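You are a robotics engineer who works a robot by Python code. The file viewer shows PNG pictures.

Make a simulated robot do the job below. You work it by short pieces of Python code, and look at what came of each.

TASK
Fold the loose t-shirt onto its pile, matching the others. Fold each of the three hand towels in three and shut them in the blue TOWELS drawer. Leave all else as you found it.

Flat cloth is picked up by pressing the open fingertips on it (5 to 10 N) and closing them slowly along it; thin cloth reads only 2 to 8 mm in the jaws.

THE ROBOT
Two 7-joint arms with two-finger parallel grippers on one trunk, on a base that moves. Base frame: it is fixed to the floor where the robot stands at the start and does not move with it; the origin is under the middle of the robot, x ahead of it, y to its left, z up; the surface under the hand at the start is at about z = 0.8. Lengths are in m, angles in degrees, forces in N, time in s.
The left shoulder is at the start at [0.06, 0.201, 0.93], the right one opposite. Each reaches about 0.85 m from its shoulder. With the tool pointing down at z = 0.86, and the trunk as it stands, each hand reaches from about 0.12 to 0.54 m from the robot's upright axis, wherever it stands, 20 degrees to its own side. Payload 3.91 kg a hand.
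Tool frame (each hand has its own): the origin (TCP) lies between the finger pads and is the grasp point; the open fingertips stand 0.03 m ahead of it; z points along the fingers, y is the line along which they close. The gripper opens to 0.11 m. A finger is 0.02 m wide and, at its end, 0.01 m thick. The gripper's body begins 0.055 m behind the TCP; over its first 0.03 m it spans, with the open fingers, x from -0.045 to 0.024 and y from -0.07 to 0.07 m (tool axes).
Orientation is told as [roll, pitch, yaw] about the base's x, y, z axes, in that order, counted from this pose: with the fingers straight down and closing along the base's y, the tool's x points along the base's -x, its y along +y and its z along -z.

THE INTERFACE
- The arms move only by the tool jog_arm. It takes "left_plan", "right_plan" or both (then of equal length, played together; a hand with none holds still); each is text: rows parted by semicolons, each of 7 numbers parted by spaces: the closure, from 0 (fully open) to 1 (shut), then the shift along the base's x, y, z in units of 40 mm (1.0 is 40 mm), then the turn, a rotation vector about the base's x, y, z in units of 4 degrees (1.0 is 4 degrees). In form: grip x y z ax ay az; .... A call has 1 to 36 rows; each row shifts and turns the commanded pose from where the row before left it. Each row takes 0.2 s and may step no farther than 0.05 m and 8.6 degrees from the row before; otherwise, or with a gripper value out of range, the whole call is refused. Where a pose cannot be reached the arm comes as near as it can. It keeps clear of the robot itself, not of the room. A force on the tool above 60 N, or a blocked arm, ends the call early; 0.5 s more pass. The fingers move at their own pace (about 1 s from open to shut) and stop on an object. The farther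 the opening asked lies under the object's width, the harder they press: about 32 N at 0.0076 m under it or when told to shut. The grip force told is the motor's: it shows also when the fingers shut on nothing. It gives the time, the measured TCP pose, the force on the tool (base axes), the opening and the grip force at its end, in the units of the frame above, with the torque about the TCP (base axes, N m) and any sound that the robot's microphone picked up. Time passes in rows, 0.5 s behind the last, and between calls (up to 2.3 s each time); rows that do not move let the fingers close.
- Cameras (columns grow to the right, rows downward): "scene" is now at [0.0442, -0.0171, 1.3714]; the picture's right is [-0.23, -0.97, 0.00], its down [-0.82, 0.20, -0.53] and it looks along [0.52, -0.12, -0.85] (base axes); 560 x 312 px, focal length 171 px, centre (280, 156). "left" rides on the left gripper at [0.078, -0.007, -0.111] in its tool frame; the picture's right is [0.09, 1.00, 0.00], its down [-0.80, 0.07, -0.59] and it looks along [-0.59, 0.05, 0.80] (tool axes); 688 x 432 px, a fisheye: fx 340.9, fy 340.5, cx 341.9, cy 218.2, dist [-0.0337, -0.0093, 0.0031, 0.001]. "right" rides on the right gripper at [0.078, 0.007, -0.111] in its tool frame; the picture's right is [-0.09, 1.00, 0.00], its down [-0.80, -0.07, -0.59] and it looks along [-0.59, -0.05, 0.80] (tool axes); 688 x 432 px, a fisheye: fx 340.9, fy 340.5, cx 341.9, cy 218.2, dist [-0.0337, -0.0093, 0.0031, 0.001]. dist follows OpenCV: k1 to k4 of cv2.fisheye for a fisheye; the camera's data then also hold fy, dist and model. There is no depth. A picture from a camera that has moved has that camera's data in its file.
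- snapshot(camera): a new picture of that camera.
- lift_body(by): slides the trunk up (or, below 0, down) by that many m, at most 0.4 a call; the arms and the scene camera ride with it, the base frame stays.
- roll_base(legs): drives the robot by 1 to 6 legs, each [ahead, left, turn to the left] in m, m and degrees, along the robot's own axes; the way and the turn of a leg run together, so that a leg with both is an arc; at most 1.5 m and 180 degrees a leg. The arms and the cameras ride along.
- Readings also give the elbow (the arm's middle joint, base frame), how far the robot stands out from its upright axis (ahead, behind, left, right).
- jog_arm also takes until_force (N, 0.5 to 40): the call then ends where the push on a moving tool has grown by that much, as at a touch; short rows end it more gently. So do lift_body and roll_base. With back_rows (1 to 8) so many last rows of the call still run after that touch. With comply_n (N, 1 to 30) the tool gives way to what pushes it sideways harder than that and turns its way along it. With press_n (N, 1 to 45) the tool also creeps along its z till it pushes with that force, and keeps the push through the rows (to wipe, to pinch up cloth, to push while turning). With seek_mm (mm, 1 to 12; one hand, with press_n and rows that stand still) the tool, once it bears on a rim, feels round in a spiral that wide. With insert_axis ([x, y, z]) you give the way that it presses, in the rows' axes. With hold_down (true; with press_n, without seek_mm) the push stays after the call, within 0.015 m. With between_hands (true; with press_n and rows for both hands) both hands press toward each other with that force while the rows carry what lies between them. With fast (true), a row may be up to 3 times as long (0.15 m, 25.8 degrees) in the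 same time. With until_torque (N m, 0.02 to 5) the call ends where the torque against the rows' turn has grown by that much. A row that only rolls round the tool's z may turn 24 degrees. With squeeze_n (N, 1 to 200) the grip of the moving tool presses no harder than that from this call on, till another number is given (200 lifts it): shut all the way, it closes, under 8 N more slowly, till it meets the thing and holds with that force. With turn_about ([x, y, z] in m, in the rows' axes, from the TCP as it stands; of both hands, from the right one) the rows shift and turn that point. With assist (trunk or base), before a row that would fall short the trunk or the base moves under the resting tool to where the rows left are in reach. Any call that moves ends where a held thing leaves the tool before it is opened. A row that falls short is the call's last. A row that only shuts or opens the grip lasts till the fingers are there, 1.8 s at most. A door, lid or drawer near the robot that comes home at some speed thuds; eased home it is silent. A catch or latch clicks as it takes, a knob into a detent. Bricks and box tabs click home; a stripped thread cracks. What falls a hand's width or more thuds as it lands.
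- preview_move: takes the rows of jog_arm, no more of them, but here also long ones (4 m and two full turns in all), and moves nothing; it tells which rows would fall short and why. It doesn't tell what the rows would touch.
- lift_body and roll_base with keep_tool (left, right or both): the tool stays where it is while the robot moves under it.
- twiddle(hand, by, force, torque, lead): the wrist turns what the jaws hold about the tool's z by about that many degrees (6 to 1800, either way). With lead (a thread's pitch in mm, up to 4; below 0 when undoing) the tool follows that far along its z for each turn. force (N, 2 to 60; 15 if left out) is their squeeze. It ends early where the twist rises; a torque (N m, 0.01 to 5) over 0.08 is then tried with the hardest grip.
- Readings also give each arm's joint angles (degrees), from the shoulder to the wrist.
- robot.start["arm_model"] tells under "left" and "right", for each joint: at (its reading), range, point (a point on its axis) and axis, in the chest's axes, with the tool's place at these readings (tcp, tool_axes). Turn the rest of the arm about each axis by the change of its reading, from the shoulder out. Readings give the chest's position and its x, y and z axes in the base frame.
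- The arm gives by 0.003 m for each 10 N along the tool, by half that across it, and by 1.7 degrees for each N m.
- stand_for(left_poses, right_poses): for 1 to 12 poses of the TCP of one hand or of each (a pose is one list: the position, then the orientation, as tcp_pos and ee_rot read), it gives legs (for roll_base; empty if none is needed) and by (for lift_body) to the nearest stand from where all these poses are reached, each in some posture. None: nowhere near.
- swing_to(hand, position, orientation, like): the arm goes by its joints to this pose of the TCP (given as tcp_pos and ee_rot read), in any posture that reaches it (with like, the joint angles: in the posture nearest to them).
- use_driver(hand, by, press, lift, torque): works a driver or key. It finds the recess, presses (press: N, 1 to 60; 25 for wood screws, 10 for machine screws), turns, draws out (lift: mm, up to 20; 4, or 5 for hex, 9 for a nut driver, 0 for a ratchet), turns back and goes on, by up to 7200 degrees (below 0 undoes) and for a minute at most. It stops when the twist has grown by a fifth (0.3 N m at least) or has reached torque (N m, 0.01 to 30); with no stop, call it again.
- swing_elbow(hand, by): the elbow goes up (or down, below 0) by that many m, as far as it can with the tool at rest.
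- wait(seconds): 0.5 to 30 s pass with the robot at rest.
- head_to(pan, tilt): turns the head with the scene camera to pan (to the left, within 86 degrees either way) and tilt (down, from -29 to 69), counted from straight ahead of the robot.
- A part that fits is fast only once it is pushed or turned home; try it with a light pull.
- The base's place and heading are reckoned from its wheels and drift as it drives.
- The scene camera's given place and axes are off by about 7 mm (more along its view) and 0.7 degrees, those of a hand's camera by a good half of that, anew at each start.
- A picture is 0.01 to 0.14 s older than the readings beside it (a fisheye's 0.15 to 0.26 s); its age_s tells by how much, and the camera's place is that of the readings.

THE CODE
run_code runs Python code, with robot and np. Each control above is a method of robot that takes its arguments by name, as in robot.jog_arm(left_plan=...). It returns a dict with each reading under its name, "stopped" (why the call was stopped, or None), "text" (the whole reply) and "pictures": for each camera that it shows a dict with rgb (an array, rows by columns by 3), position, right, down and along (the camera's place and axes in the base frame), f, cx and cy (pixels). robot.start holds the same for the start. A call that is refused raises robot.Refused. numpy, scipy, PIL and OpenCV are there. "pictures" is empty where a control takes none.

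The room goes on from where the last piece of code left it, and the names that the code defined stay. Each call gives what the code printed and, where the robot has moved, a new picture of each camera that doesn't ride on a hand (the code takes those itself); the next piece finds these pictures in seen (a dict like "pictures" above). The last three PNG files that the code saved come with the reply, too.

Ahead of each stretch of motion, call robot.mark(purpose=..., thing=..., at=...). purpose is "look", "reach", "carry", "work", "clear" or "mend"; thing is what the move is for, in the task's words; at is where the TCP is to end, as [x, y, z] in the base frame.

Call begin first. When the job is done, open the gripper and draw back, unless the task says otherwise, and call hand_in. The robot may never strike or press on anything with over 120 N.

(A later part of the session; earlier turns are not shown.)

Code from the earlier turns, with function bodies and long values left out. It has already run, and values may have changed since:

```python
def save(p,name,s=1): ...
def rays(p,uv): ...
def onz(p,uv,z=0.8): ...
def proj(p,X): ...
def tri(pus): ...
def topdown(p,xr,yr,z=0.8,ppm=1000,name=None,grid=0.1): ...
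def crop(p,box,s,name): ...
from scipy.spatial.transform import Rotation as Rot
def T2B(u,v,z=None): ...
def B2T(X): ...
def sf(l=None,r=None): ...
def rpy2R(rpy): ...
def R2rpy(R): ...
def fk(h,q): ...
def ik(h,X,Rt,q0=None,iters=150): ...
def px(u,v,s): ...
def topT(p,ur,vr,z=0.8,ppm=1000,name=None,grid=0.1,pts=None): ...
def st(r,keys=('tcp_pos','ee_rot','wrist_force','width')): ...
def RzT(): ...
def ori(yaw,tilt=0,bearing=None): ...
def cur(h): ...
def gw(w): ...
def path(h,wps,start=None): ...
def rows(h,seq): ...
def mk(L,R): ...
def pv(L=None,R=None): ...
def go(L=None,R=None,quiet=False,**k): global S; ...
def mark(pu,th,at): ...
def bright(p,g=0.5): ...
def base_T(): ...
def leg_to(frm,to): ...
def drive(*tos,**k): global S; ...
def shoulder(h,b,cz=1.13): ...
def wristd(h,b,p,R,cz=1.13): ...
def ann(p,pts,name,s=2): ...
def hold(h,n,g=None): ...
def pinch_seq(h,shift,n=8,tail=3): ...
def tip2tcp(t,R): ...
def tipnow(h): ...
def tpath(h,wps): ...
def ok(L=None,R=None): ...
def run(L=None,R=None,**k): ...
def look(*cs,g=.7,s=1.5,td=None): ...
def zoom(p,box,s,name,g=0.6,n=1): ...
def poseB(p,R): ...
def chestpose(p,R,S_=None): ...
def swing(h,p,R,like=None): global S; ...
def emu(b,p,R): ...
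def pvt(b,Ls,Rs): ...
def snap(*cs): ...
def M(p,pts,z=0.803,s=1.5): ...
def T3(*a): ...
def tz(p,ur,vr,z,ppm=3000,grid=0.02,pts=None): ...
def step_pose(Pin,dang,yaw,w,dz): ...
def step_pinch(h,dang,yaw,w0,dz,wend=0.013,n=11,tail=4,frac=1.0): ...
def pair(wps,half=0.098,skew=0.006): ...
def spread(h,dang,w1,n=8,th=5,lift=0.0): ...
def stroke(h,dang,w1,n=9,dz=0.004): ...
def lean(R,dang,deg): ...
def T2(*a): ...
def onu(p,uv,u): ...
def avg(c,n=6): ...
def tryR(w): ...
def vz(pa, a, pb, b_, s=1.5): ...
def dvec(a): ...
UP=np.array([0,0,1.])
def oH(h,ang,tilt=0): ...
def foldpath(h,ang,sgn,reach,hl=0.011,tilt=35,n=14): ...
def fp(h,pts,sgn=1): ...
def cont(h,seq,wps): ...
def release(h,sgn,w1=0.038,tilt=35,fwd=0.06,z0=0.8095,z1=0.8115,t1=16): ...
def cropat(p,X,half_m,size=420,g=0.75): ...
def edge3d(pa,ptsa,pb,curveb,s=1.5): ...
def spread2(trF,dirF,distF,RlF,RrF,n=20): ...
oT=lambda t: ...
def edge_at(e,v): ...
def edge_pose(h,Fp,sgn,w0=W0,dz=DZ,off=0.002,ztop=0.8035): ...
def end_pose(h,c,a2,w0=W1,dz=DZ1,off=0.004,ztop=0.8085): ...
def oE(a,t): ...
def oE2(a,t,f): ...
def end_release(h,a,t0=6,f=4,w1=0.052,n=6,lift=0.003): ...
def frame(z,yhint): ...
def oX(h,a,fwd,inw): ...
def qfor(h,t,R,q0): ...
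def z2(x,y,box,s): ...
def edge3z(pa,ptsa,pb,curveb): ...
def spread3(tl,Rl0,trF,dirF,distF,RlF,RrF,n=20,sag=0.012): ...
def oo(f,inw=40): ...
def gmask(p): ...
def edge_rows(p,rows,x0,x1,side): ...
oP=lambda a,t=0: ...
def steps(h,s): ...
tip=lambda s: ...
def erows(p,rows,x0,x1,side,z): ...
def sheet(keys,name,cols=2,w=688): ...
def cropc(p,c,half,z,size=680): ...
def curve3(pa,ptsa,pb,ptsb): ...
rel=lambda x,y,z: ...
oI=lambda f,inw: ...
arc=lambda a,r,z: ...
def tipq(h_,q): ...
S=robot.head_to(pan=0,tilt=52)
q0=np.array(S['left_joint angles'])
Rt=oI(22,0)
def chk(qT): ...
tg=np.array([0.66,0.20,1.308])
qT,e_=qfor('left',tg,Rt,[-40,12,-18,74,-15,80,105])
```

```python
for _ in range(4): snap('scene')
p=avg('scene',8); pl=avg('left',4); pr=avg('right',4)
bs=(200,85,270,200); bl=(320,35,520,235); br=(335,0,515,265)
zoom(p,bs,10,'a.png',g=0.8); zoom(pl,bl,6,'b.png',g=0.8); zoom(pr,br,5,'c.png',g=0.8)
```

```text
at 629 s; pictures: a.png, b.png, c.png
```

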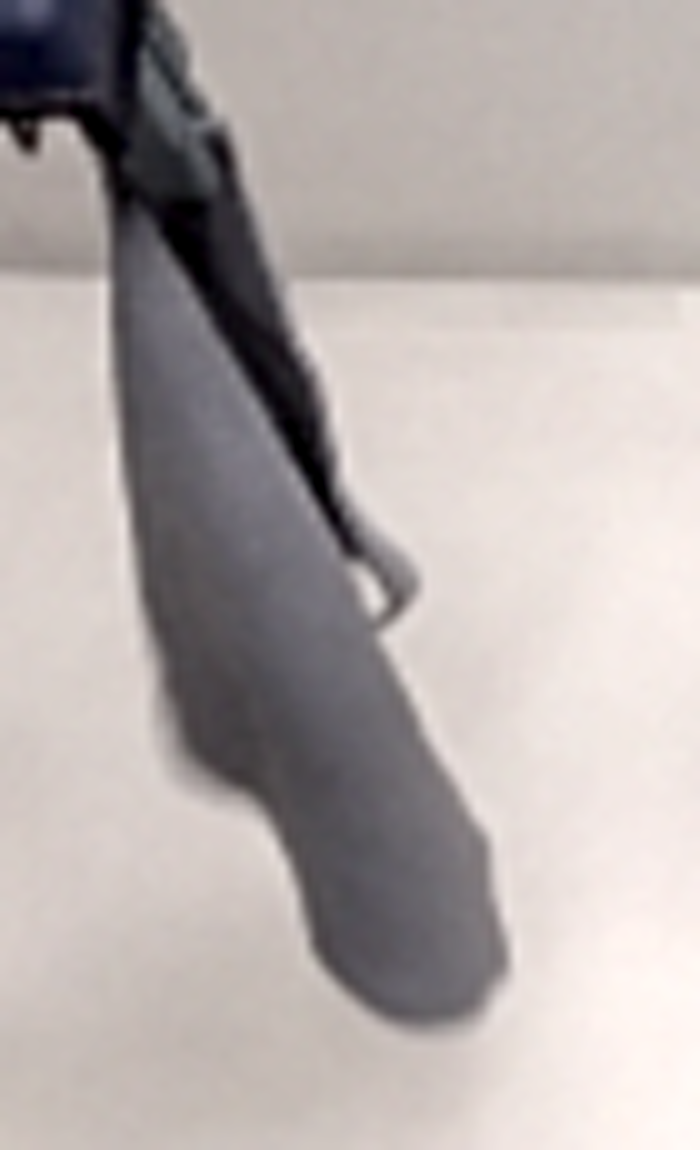

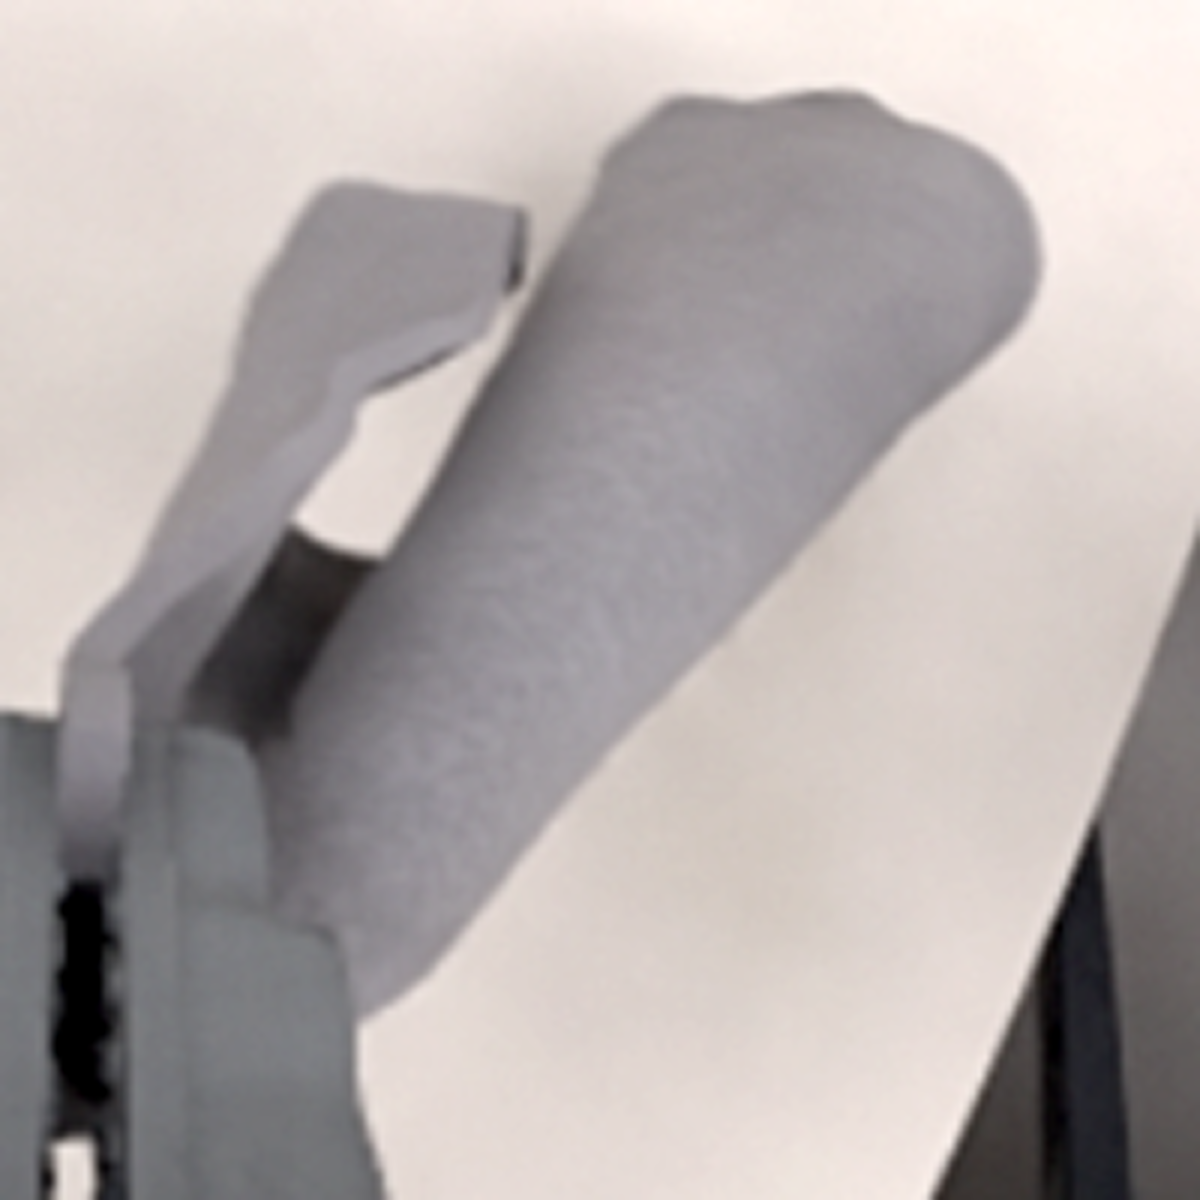

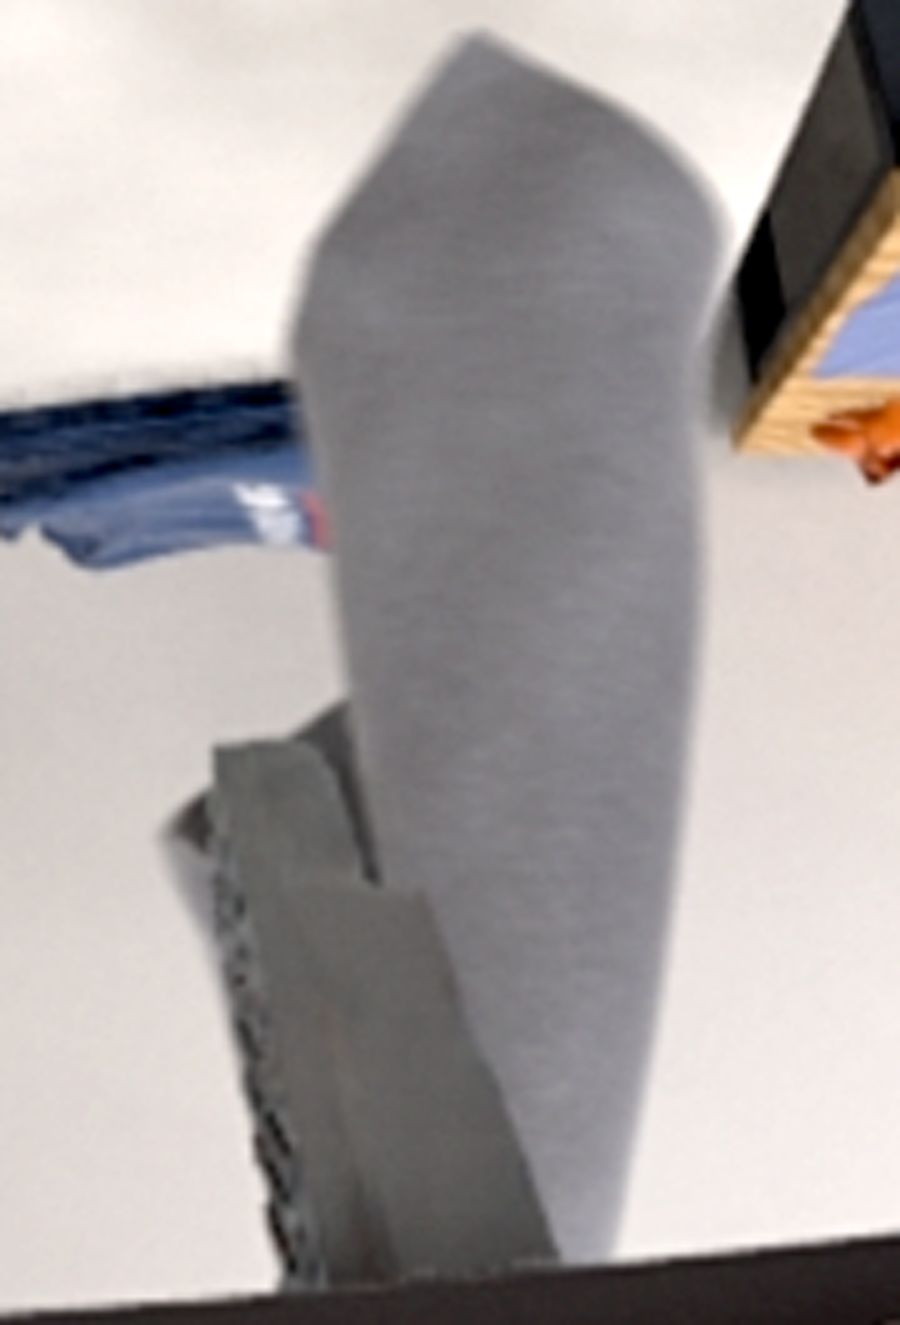

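```python
X,res=tri([(p,z2(378,630,bs,10)),(pl,z2(520,210,bl,6))]); print(B2T(X),res)
L=tpath('left',[(10,(0.67,0.17,1.305),oI(8,52))])
print(steps('left',L),qfor('left',(0.67,0.17,1.305),oI(8,52),S['left_joint angles'])); ok(L,None)
mark('carry','grey hand towel',L[-1][0])
go(L,None)
for _ in range(8): snap('scene')
o=look('scene','left','right')
```

```text
[0.6771 0.1906 1.0652] [np.float64(0.0032528582071969002), np.float64(0.0032528582071969453)]
(np.float64(0.0032), np.float64(5.4)) (array([-13.4,  17.4, -21.4,  70.1,  38.8,  91.2,  80.3]), np.float64(0.0))
t 633.6 stopped None base [0.1829, -0.0079, -11.9] T [0.1809 0.0279] chest z 1.1311
  left T [0.6674 0.1937 1.3235] rpyT [-12.6  51.2  80.2] F [-0.6, -0.8, -2.4] w 0.0029 gf 32.2 q [-12.2, 16.7, -19.3, 70.5, 37.8, 90.7, 81.1]
  right T [ 0.6707 -0.0631  1.0835] rpyT [ -0.1 -62.2  74.2] F [0.2, -0.3, 0.2] w 0.0427 gf 0.1 q [19.3, 31.2, 17.2, 106.1, 50.9, 43.9, -121.0]
  >> ["left joints allow a turn about the tool's z of: [260.0, -90.0]"]
at 634 s; pictures: scene, scene.png, left.png, right.png
```

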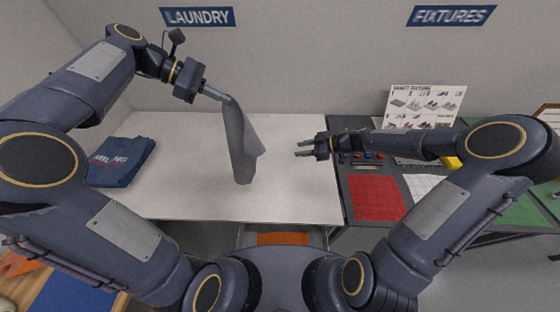

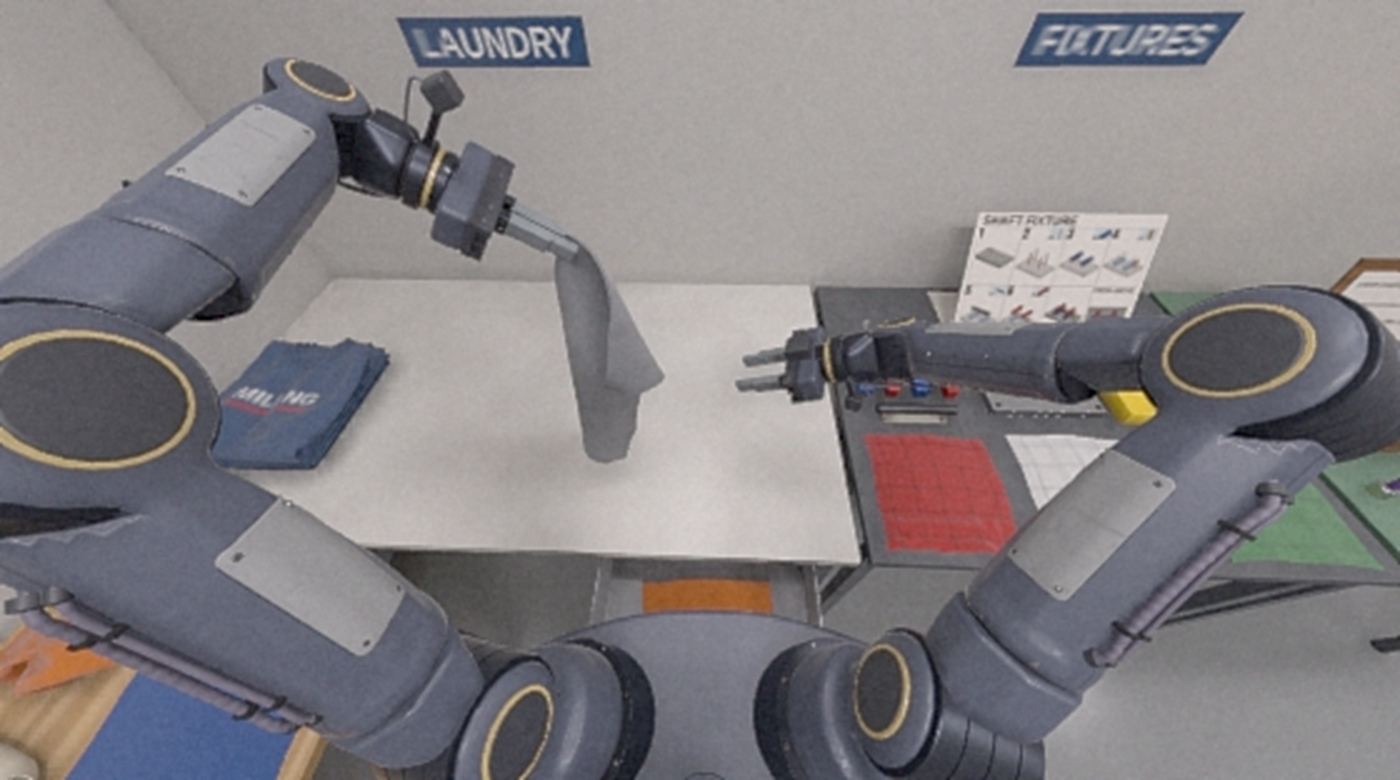

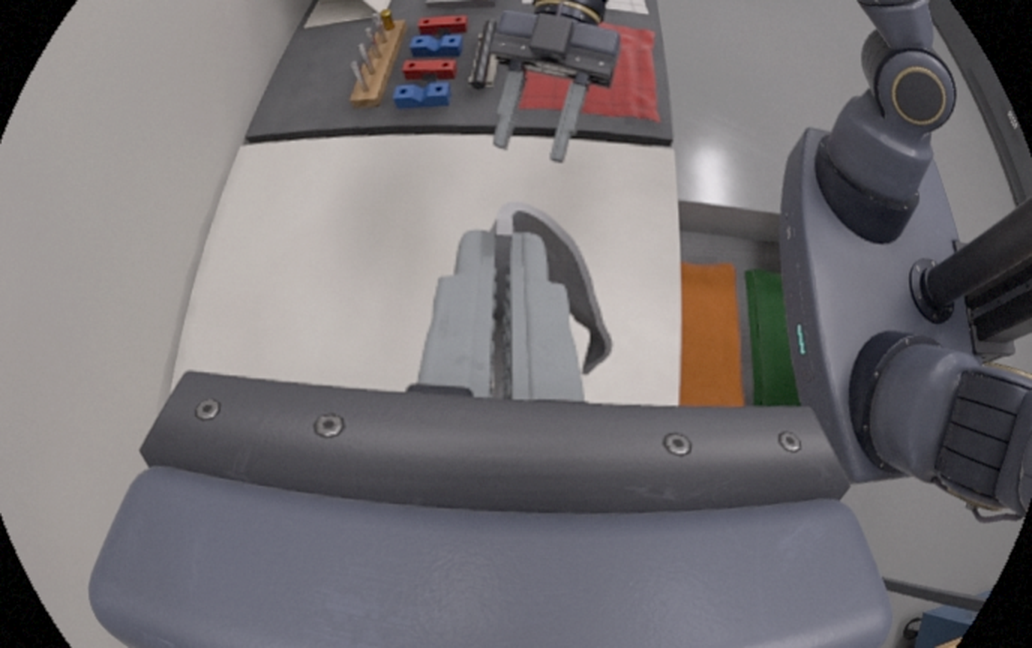

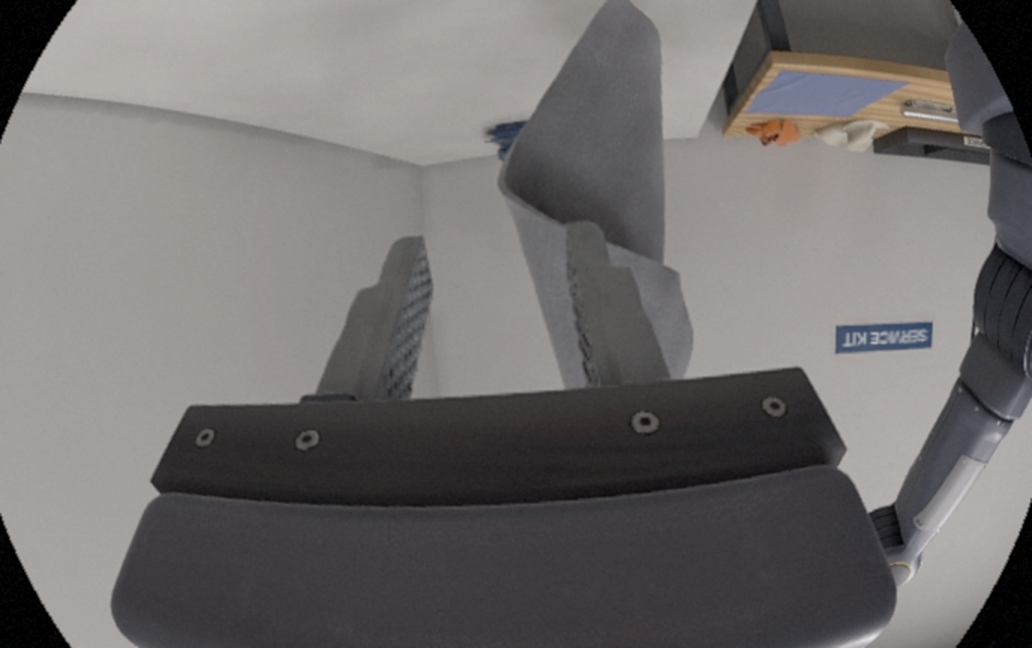

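```python
p=avg('scene',8); pl=avg('left',4); pr=avg('right',4)
bs=(210,85,280,195); bl=(320,125,430,265); br=(320,0,480,265)
zoom(p,bs,11,'a.png',g=0.8); zoom(pl,bl,8,'b.png',g=0.8); zoom(pr,br,5,'c.png',g=0.8)
```

```text
at 638 s; pictures: a.png, b.png, c.png
```

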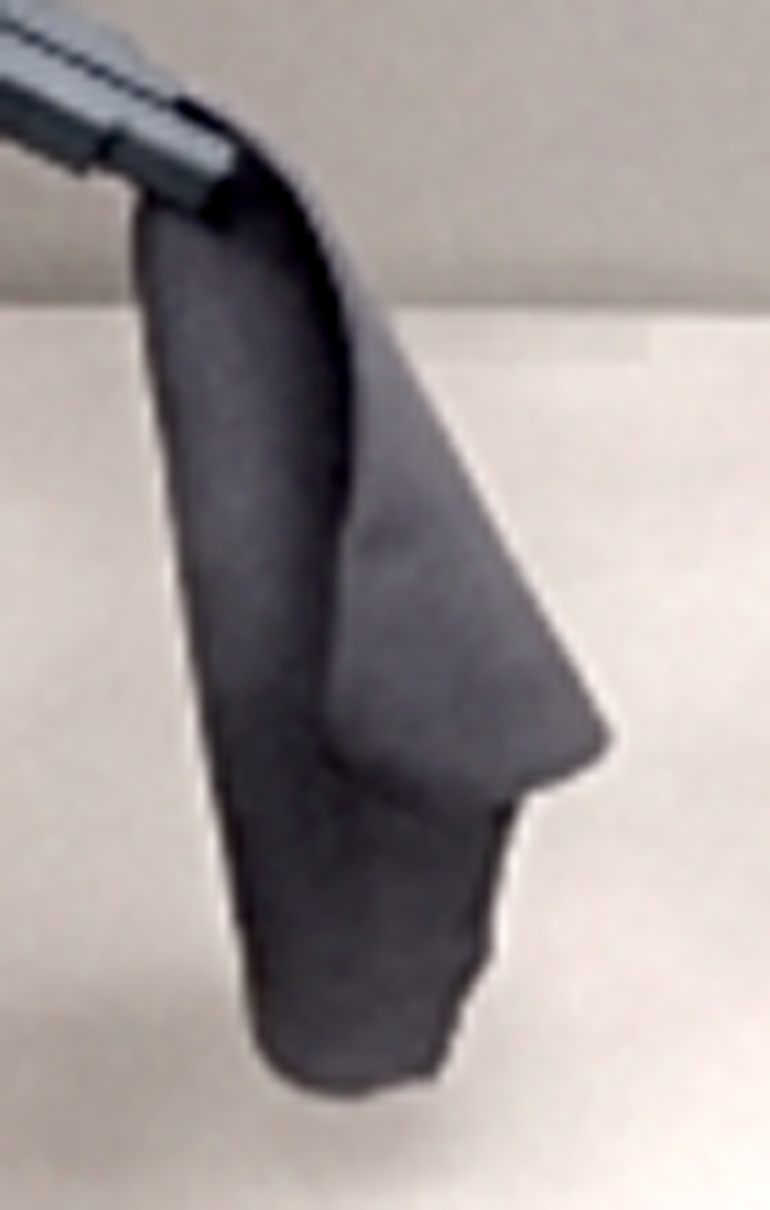

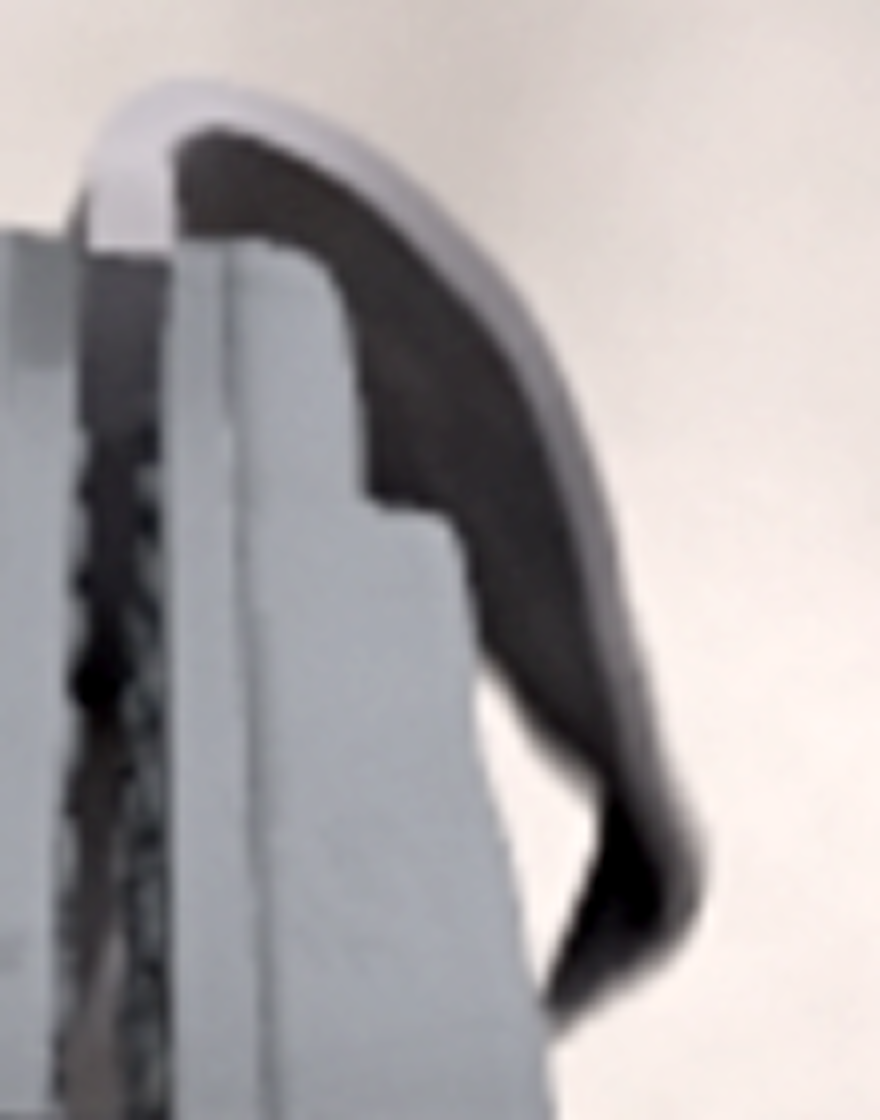

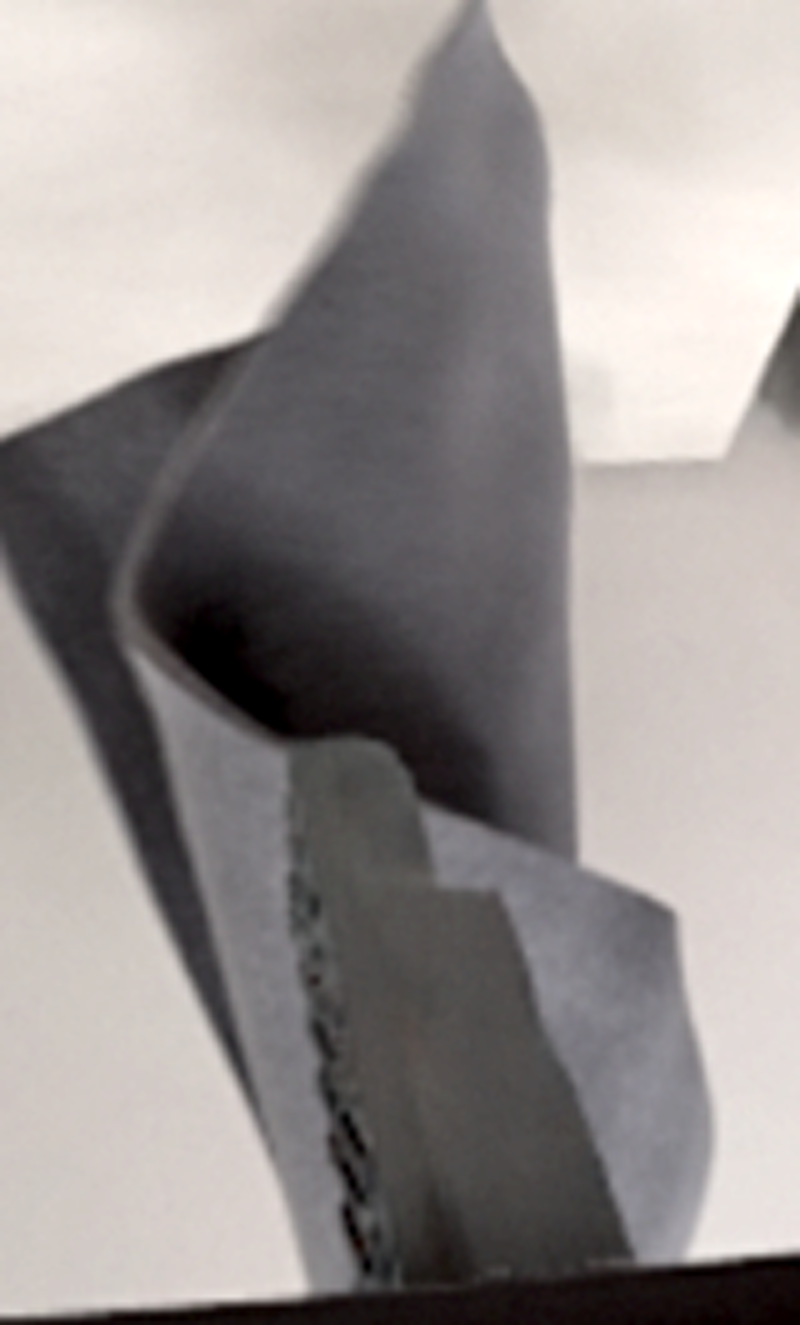

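```python
def tz3(*a):
    X,res=tri([(p_,z2(x,y,b_,s_)) for p_,(x,y),b_,s_ in a]); return B2T(X),np.round(res,4)
print('B',tz3((p,(330,755),bs,11),(pr,(678,912),br,5)),tz3((pl,(548,1030),bl,8),(pr,(678,912),br,5)))
print('bend',tz3((p,(610,740),bs,11),(pr,(130,640),br,5)))
A=[z2(x,y,br,5) for x,y in [(678,912),(580,865),(420,797),(280,742),(200,690)]]
B=[z2(x,y,bs,11) for x,y in [(325,750),(400,790),(470,808),(530,792),(610,745)]]
print(curve3(pr,A,p,B))
A=[z2(x,y,br,5) for x,y in [(690,1000),(715,1130),(695,1250)]]
B=[z2(x,y,bs,11) for x,y in [(330,755),(325,700),(335,580),(355,450),(350,320)]]
print(curve3(pr,A,p,B))
```

```text
B (array([0.6219, 0.173 , 1.0924]), array([0.0033, 0.0033])) (array([0.6252, 0.169 , 1.0897]), array([0.0058, 0.0058]))
bend (array([0.6989, 0.0862, 1.0277]), array([0.0112, 0.0112]))
[[0.6201 0.1001 1.0858 0.    ]
 [0.636  0.0898 1.0769 0.    ]
 [0.6582 0.0834 1.0625 0.0033]
 [0.6763 0.0843 1.0487 0.0087]
 [0.6877 0.0852 1.0377 0.0107]]
[[0.6176 0.1697 1.1086 0.    ]
 [0.6131 0.1652 1.1355 0.    ]
 [0.6177 0.1597 1.1597 0.0001]]
at 638 s; pictures: none, as the robot has not moved
```

```python
print(B2T(onz(pl,[z2(548,1030,bl,8)],1.09)),B2T(onz(pl,[z2(600,800,bl,8)],1.078)),B2T(onz(pl,[z2(480,660,bl,8)],1.065)))
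print(B2T(onz(p,[z2(330,755,bs,11)],1.091)),B2T(onz(p,[z2(400,790,bs,11)],1.083)),B2T(onz(p,[z2(470,808,bs,11)],1.073)))
Rz_=lambda a: Rot.from_euler('z',a,degrees=True).as_matrix()
for rot in (60,75,90):
    Rl=Rz_(rot)@cur('left')[1]; tl=np.array([0.77,0.09,1.30])
    L=tpath('left',[(16,tl,Rl)]); q=S['left_joint angles']
    for s_ in L: q,e_=qfor('left',s_[0]+0.03*s_[1][:,2],s_[1],q)
    Bp=tl+Rz_(rot)@(np.array([0.622,0.172,1.091])-tipnow('left')); br_=-60+rot
    R=tpath('right',[(16,Bp-dvec(br_)*0.07+UP*0.02,ori(br_,76))]); q2=S['right_joint angles']
    for s_ in R: q2,e2=qfor('right',s_[0]+0.03*s_[1][:,2],s_[1],q2)
    print(rot,q,e_,Bp,q2,e2); pv(L,R)
```

```text
[[0.631  0.1692 1.09  ]] [[0.6237 0.1336 1.078 ]] [[0.641  0.1093 1.065 ]]
[[0.6272 0.1739 1.091 ]] [[0.6184 0.1508 1.083 ]] [[0.6182 0.1287 1.073 ]]
60 [-49.7  17.2 -32.7  84.9  -4.   34.8 162.5] 0.0 [0.7444 0.0493 1.0858] [-104.4   92.   -80.7  123.8  162.    16.9  -88.6] 0.0002
PREVIEW every row is in reach
75 [-77.6  31.7 -70.9  85.2  10.   34.5 170. ] 0.0003 [0.7558 0.0441 1.0858] [-92.3  89.3 -84.9 130.7 162.   49.3 -99.8] 0.0003
PREVIEW every row is in reach
90 [-82.1  55.6 -95.3  81.8  36.1  44.7 170. ] 0.0002 [0.7681 0.042  1.0858] [ -45.9   34.7  -36.   128.5  158.9   50.1 -170. ] 0.0003
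PREVIEW every row is in reach
at 640 s; pictures: scene
```

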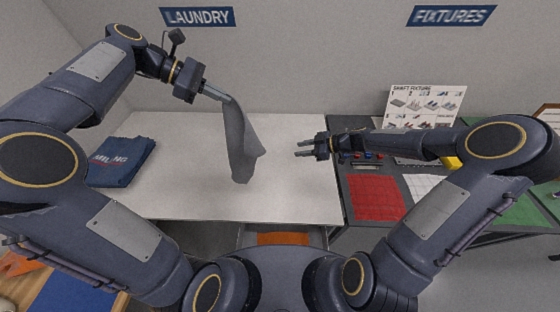

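```python
Rl=Rz_(58)@oI(8,34); tl=np.array([0.75,0.09,1.30])
L=tpath('left',[(7,(0.71,0.135,1.303),Rz_(26)@oI(8,44)),(16,tl,Rl)]); q=S['left_joint angles']
for s_ in L: q,e_=qfor('left',s_[0]+0.03*s_[1][:,2],s_[1],q)
print(q,e_,steps('left',L))
R=tpath('right',[(16,(0.655,-0.07,1.10),ori(42,62),gw(0.05))])
ok(L,R)
mark('reach','grey hand towel',R[-1][0])
go(L,R)
for _ in range(12): snap('scene')
o=look('scene','left','right')
```

```text
[-48.7  23.9 -31.2  69.3  -6.1  61.8 164.6] 0.0 (np.float64(0.0075), np.float64(4.0))
t 646.8 stopped None base [0.1829, -0.0079, -11.9] T [0.1809 0.0279] chest z 1.1311
  left T [0.7343 0.095  1.3251] rpyT [ -9.8  33.6 142.4] F [-0.3, 0.4, -1.0] w 0.0029 gf 32.6 q [-48.5, 23.6, -30.6, 69.3, -6.8, 61.9, 164.9]
  right T [ 0.6356 -0.0874  1.1141] rpyT [  0.5 -62.   41.4] F [0.1, -0.4, 0.5] w 0.0486 gf 0.0 q [24.7, 13.2, 26.5, 129.7, 105.6, 19.5, -150.9]
  >> ["left joints allow a turn about the tool's z of: [350.0, -10.0]", "right joints allow a turn about the tool's z of: [360.0, -20.0]"]
at 648 s; pictures: scene, scene.png, left.png, right.png
```

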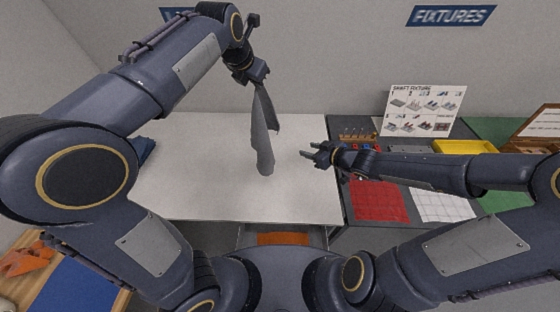

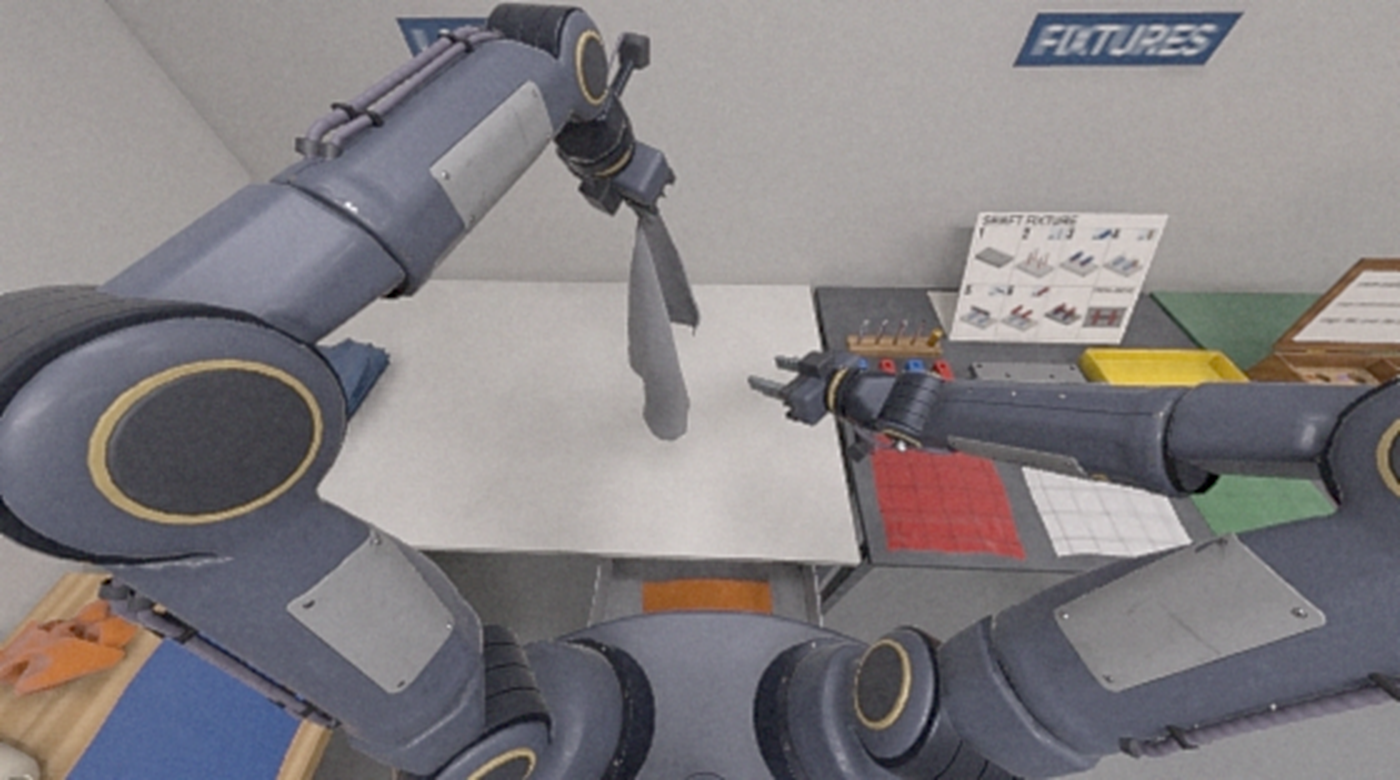

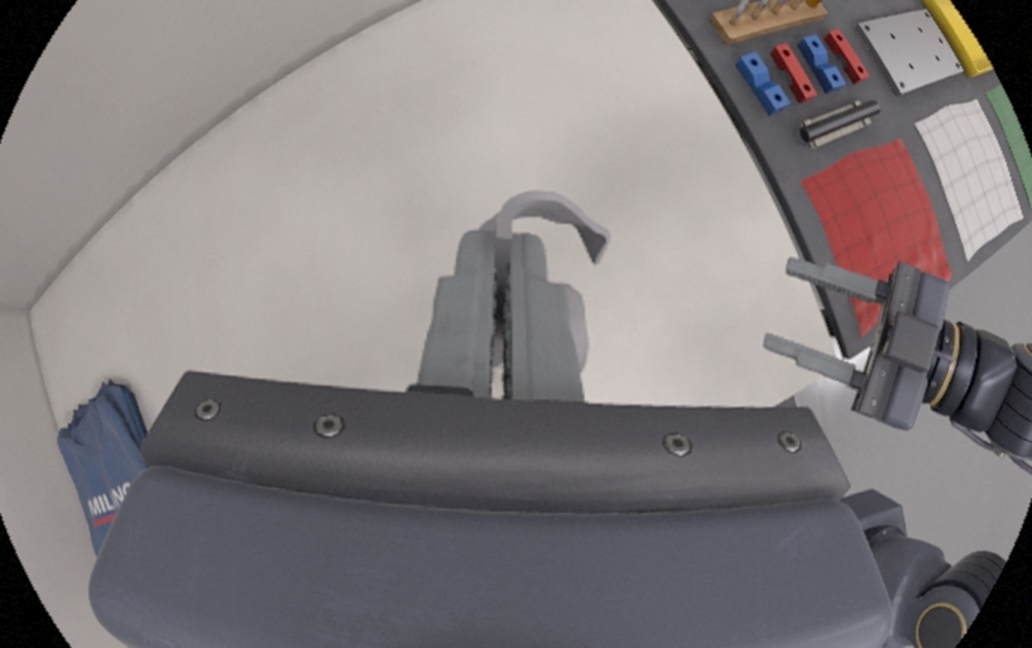

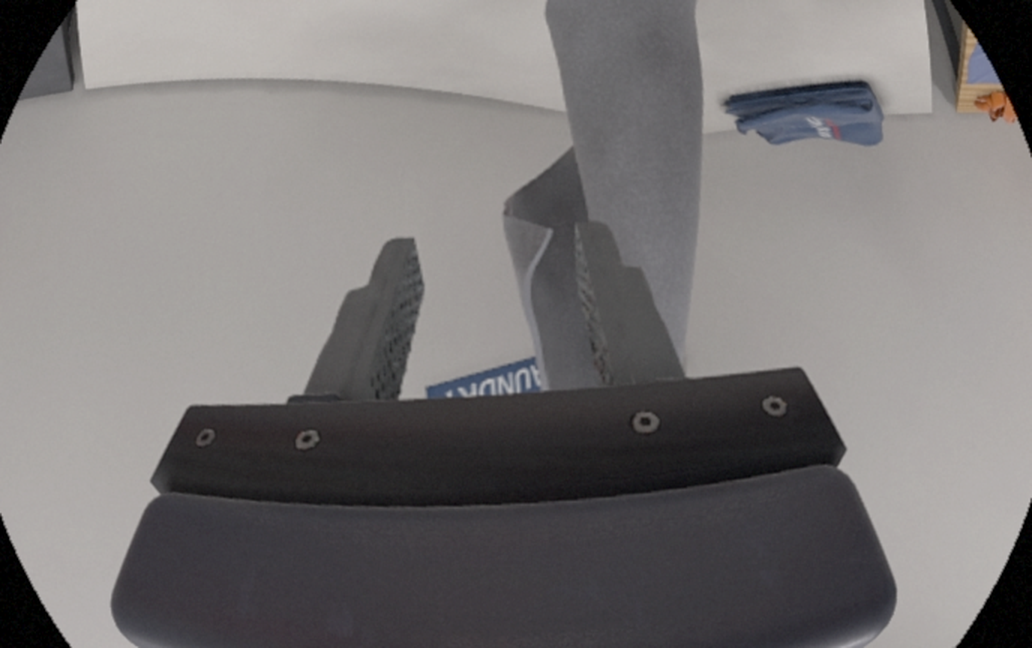

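```python
p=avg('scene',6); pl=avg('left',4); pr=avg('right',4)
bs=(240,75,300,185); bl=(310,115,430,265); br=(320,70,480,265)
zoom(p,bs,11,'a.png',g=0.8); zoom(pl,bl,8,'b.png',g=0.8); zoom(pr,br,6,'c.png',g=0.8)
```

```text
at 651 s; pictures: a.png, b.png, c.png
```

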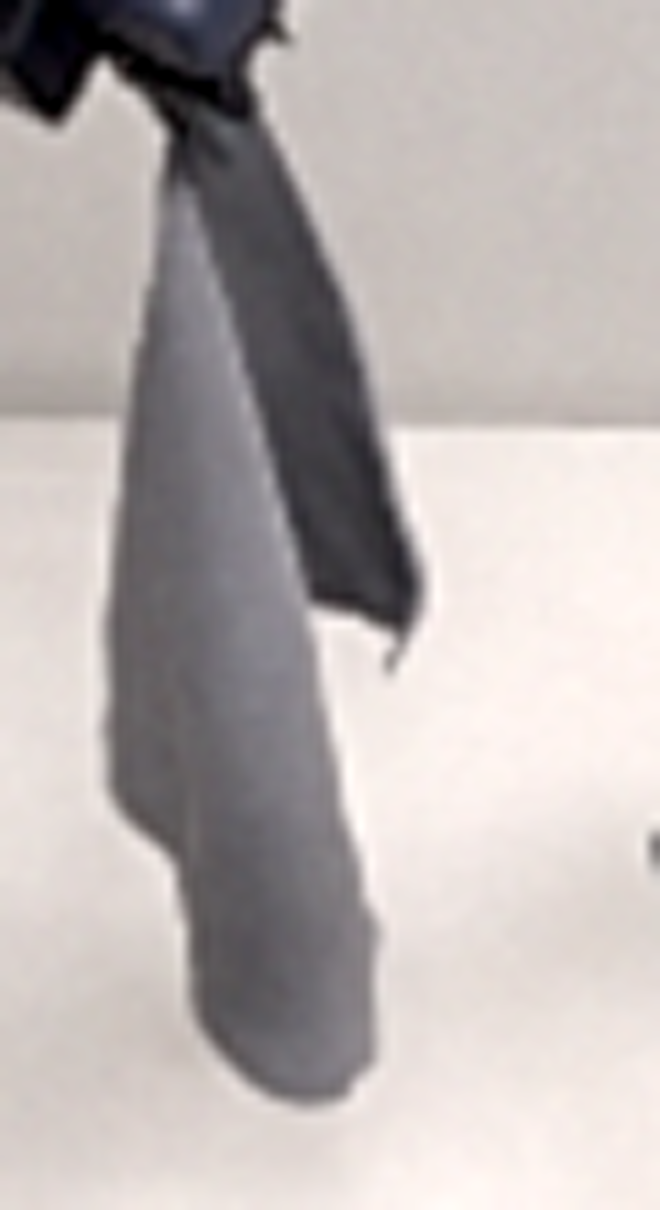

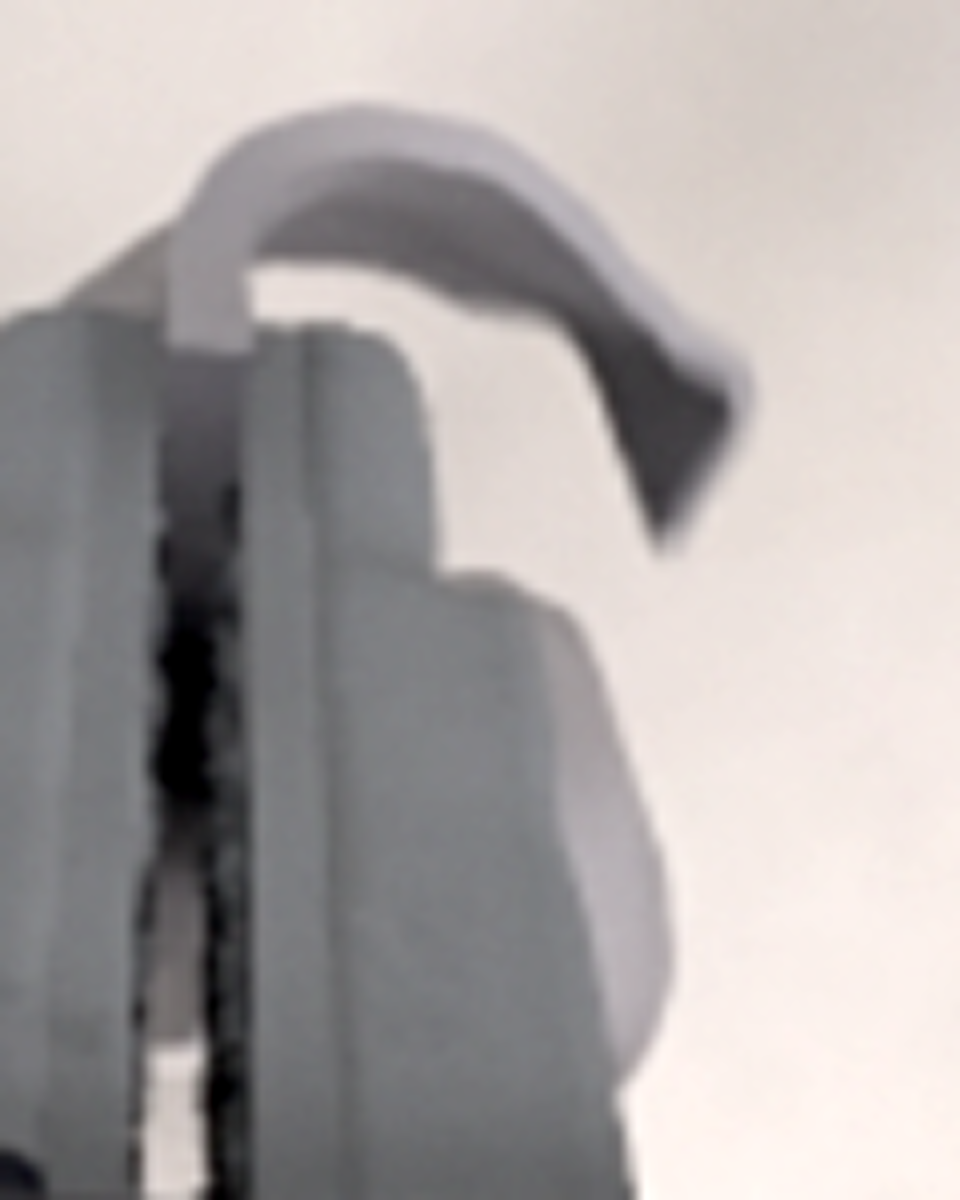

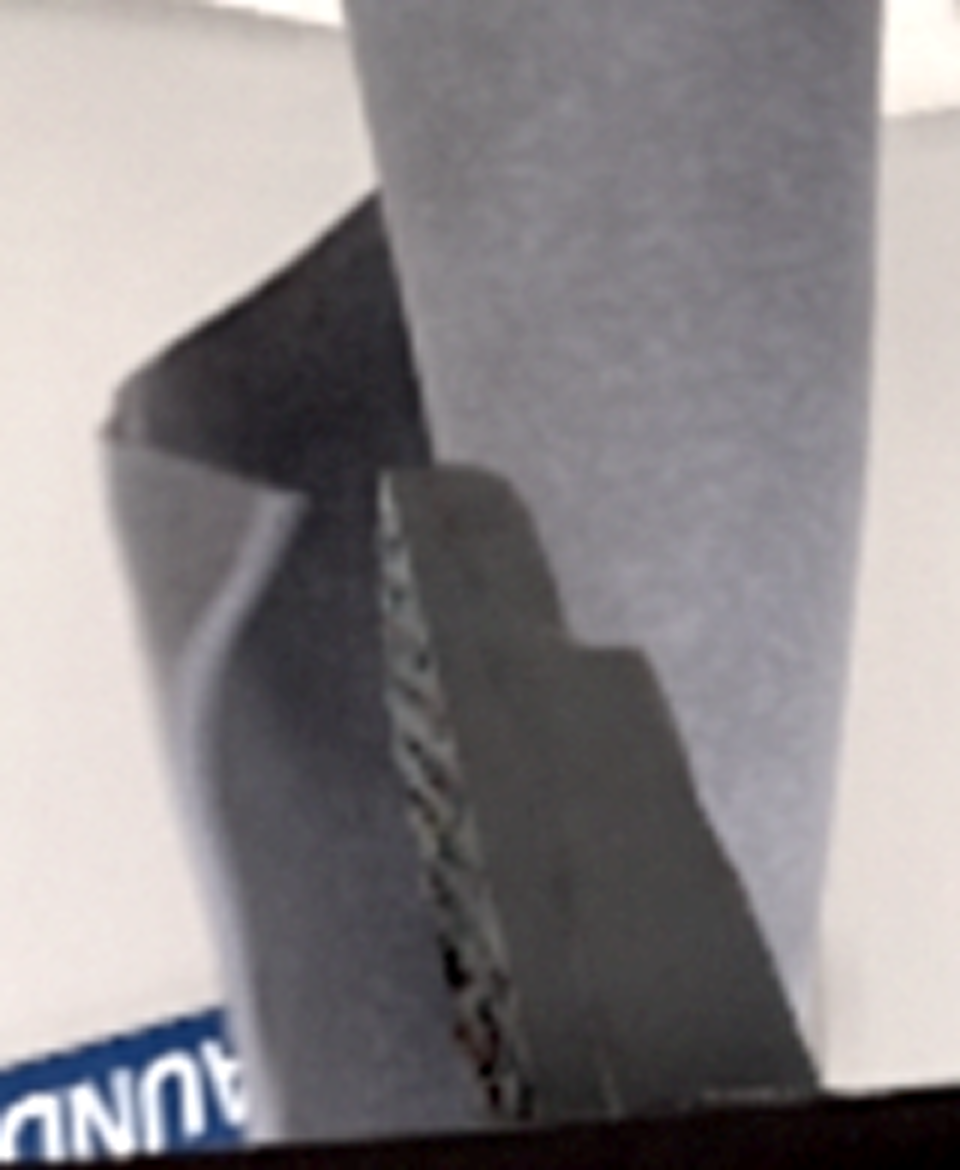

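```python
print('B',tz3((pl,(665,548),bl,8),(pr,(298,495),br,6)),tz3((p,(390,672),bs,11),(pr,(298,495),br,6)))
print('bend',tz3((pl,(572,335),bl,8),(pr,(105,435),br,6)))
A=[z2(x,y,br,6) for x,y in [(298,495),(245,580),(200,670),(200,780),(225,930),(255,1100)]]
B=[z2(x,y,bl,8) for x,y in [(668,548),(710,470),(742,390),(680,340),(600,260),(520,165),(400,130)]]
print(curve3(pr,A,pl,B))
A=[z2(x,y,br,6) for x,y in [(200,465),(105,435),(130,380),(250,295),(378,190)]]
B=[z2(x,y,bl,8) for x,y in [(660,548),(610,420),(572,335),(520,312),(460,300),(380,268),(250,265)]]
print(curve3(pr,A,pl,B))
print('tube',M(p,[z2(310,600,bs,11)],1.10,1),M(p,[z2(340,780,bs,11)],1.03,1))
print(B2T(pr['position']),[B2T(np.array(pr['position'])+rays(pr,z2(430,460,br,6))[0]*d_) for d_ in (0.25,0.28,0.31)])
```

```text
B (array([0.7428, 0.0456, 1.0862]), array([0.003, 0.003])) (array([0.7326, 0.0399, 1.0827]), array([0.0074, 0.0074]))
bend (array([0.7774, 0.0402, 1.0728]), array([0.0046, 0.0046]))
[[0.7438 0.0424 1.0865 0.    ]
 [0.7492 0.0354 1.0984 0.0001]
 [0.7584 0.0334 1.1114 0.    ]
 [0.7672 0.0392 1.1289 0.    ]
 [0.7688 0.0434 1.1534 0.    ]
 [0.7696 0.0478 1.1825 0.    ]]
[[0.7676 0.0449 1.0798 0.    ]
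 [0.7838 0.0452 1.0722 0.0045]
 [0.7829 0.0469 1.0638 0.0015]
 [0.7527 0.0446 1.055  0.0001]
 [0.7376 0.0492 1.042  0.0066]]
tube [[0.7443 0.0733 1.1   ]] [[0.7175 0.0647 1.03  ]]
[ 0.5282 -0.1683  1.0992] [array([0.6949, 0.0175, 1.0855]), array([0.7149, 0.0398, 1.0839]), array([0.7349, 0.0621, 1.0823])]
at 651 s; pictures: none, as the robot has not moved
```

```python
for bg,tl_ in ((20,70),(25,66),(30,64)):
    Rg=ori(bg,tl_); tg=np.array([0.777,0.040,1.091])
    pre=tg-dvec(17)*0.085+UP*0.025
    R=tpath('right',[(8,pre,Rg,gw(0.04)),(14,tg,Rg,gw(0.04))]); q=S['right_joint angles']
    for k,s_ in enumerate(R):
        q,e_=qfor('right',s_[0]+0.03*s_[1][:,2],s_[1],q)
        if k in (7,13): print(bg,k,q,e_)
    pv(None,R)
```

```text
20 7 [ -80.7   50.2  -67.8  128.4  162.    38.5 -141.4] 0.0003
20 13 [ -67.7   59.6  -60.6  112.3  161.5   36.8 -136.7] 0.0
PREVIEW every row is in reach
25 7 [ -67.1   33.4  -51.3  126.5  162.    29.6 -161. ] 0.0003
25 13 [ -53.9   45.2  -42.6  110.4  158.1   28.8 -154.3] 0.0
PREVIEW every row is in reach
30 7 [ -51.1   25.6  -34.5  124.8  158.7   24.1 -170. ] 0.0003
30 13 [ -40.2   38.7  -26.9  108.8  153.    23.3 -163. ] 0.0
PREVIEW every row is in reach
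at 654 s; pictures: scene
```

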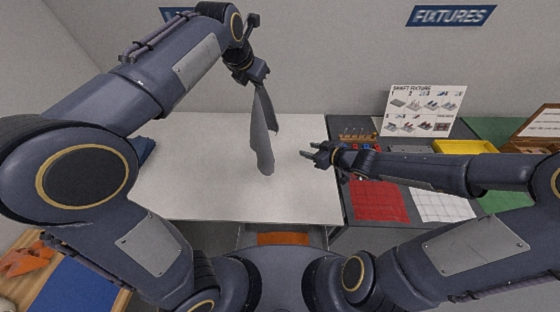

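```python
for bg,tl_ in ((28,52),(28,56),(24,50),(32,56)):
    Rg=ori(bg,tl_); tg=np.array([0.777,0.040,1.091])
    pre=tg-dvec(17)*0.07+UP*0.02
    R=tpath('right',[(8,pre,Rg,gw(0.04)),(14,tg,Rg,gw(0.04))]); q=S['right_joint angles']
    for k,s_ in enumerate(R):
        q,e_=qfor('right',s_[0]+0.03*s_[1][:,2],s_[1],q)
        if k in (3,7,13): print(bg,tl_,k,q,e_)
```

```text
28 52 3 [ -20.1   16.3   -4.5  124.4  144.6    9.3 -170. ] 0.0003
28 52 7 [ -47.5   25.4  -27.3  114.8  159.     1.7 -168.7] 0.0
28 52 13 [ -35.3   35.7  -16.8  101.6  157.7    0.1 -169.2] 0.0
28 56 3 [ -23.4   16.7   -8.9  125.6  144.6   13.5 -170. ] 0.0003
28 56 7 [ -49.6   26.2  -30.6  117.6  160.8    9.1 -170. ] 0.0
28 56 13 [ -37.7   36.3  -20.7  104.4  157.1    7.7 -167.5] 0.0
24 50 3 [ -28.6   16.5  -12.5  124.2  148.1    8.5 -170. ] 0.0002
24 50 7 [ -56.    27.7  -35.5  113.6  162.    -1.4 -165.4] 0.0003
24 50 13 [ -42.4   37.3  -24.1  100.4  161.7   -2.7 -166.6] 0.0
32 56 3 [ -12.8   16.6    1.8  125.   141.    12.1 -170. ] 0.0003
32 56 7 [ -38.1   24.   -19.1  117.   153.9    7.9 -170. ] 0.0002
32 56 13 [ -28.4   34.9  -10.7  103.7  150.4    6.2 -168.2] 0.0
at 654 s; pictures: none, as the robot has not moved
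```

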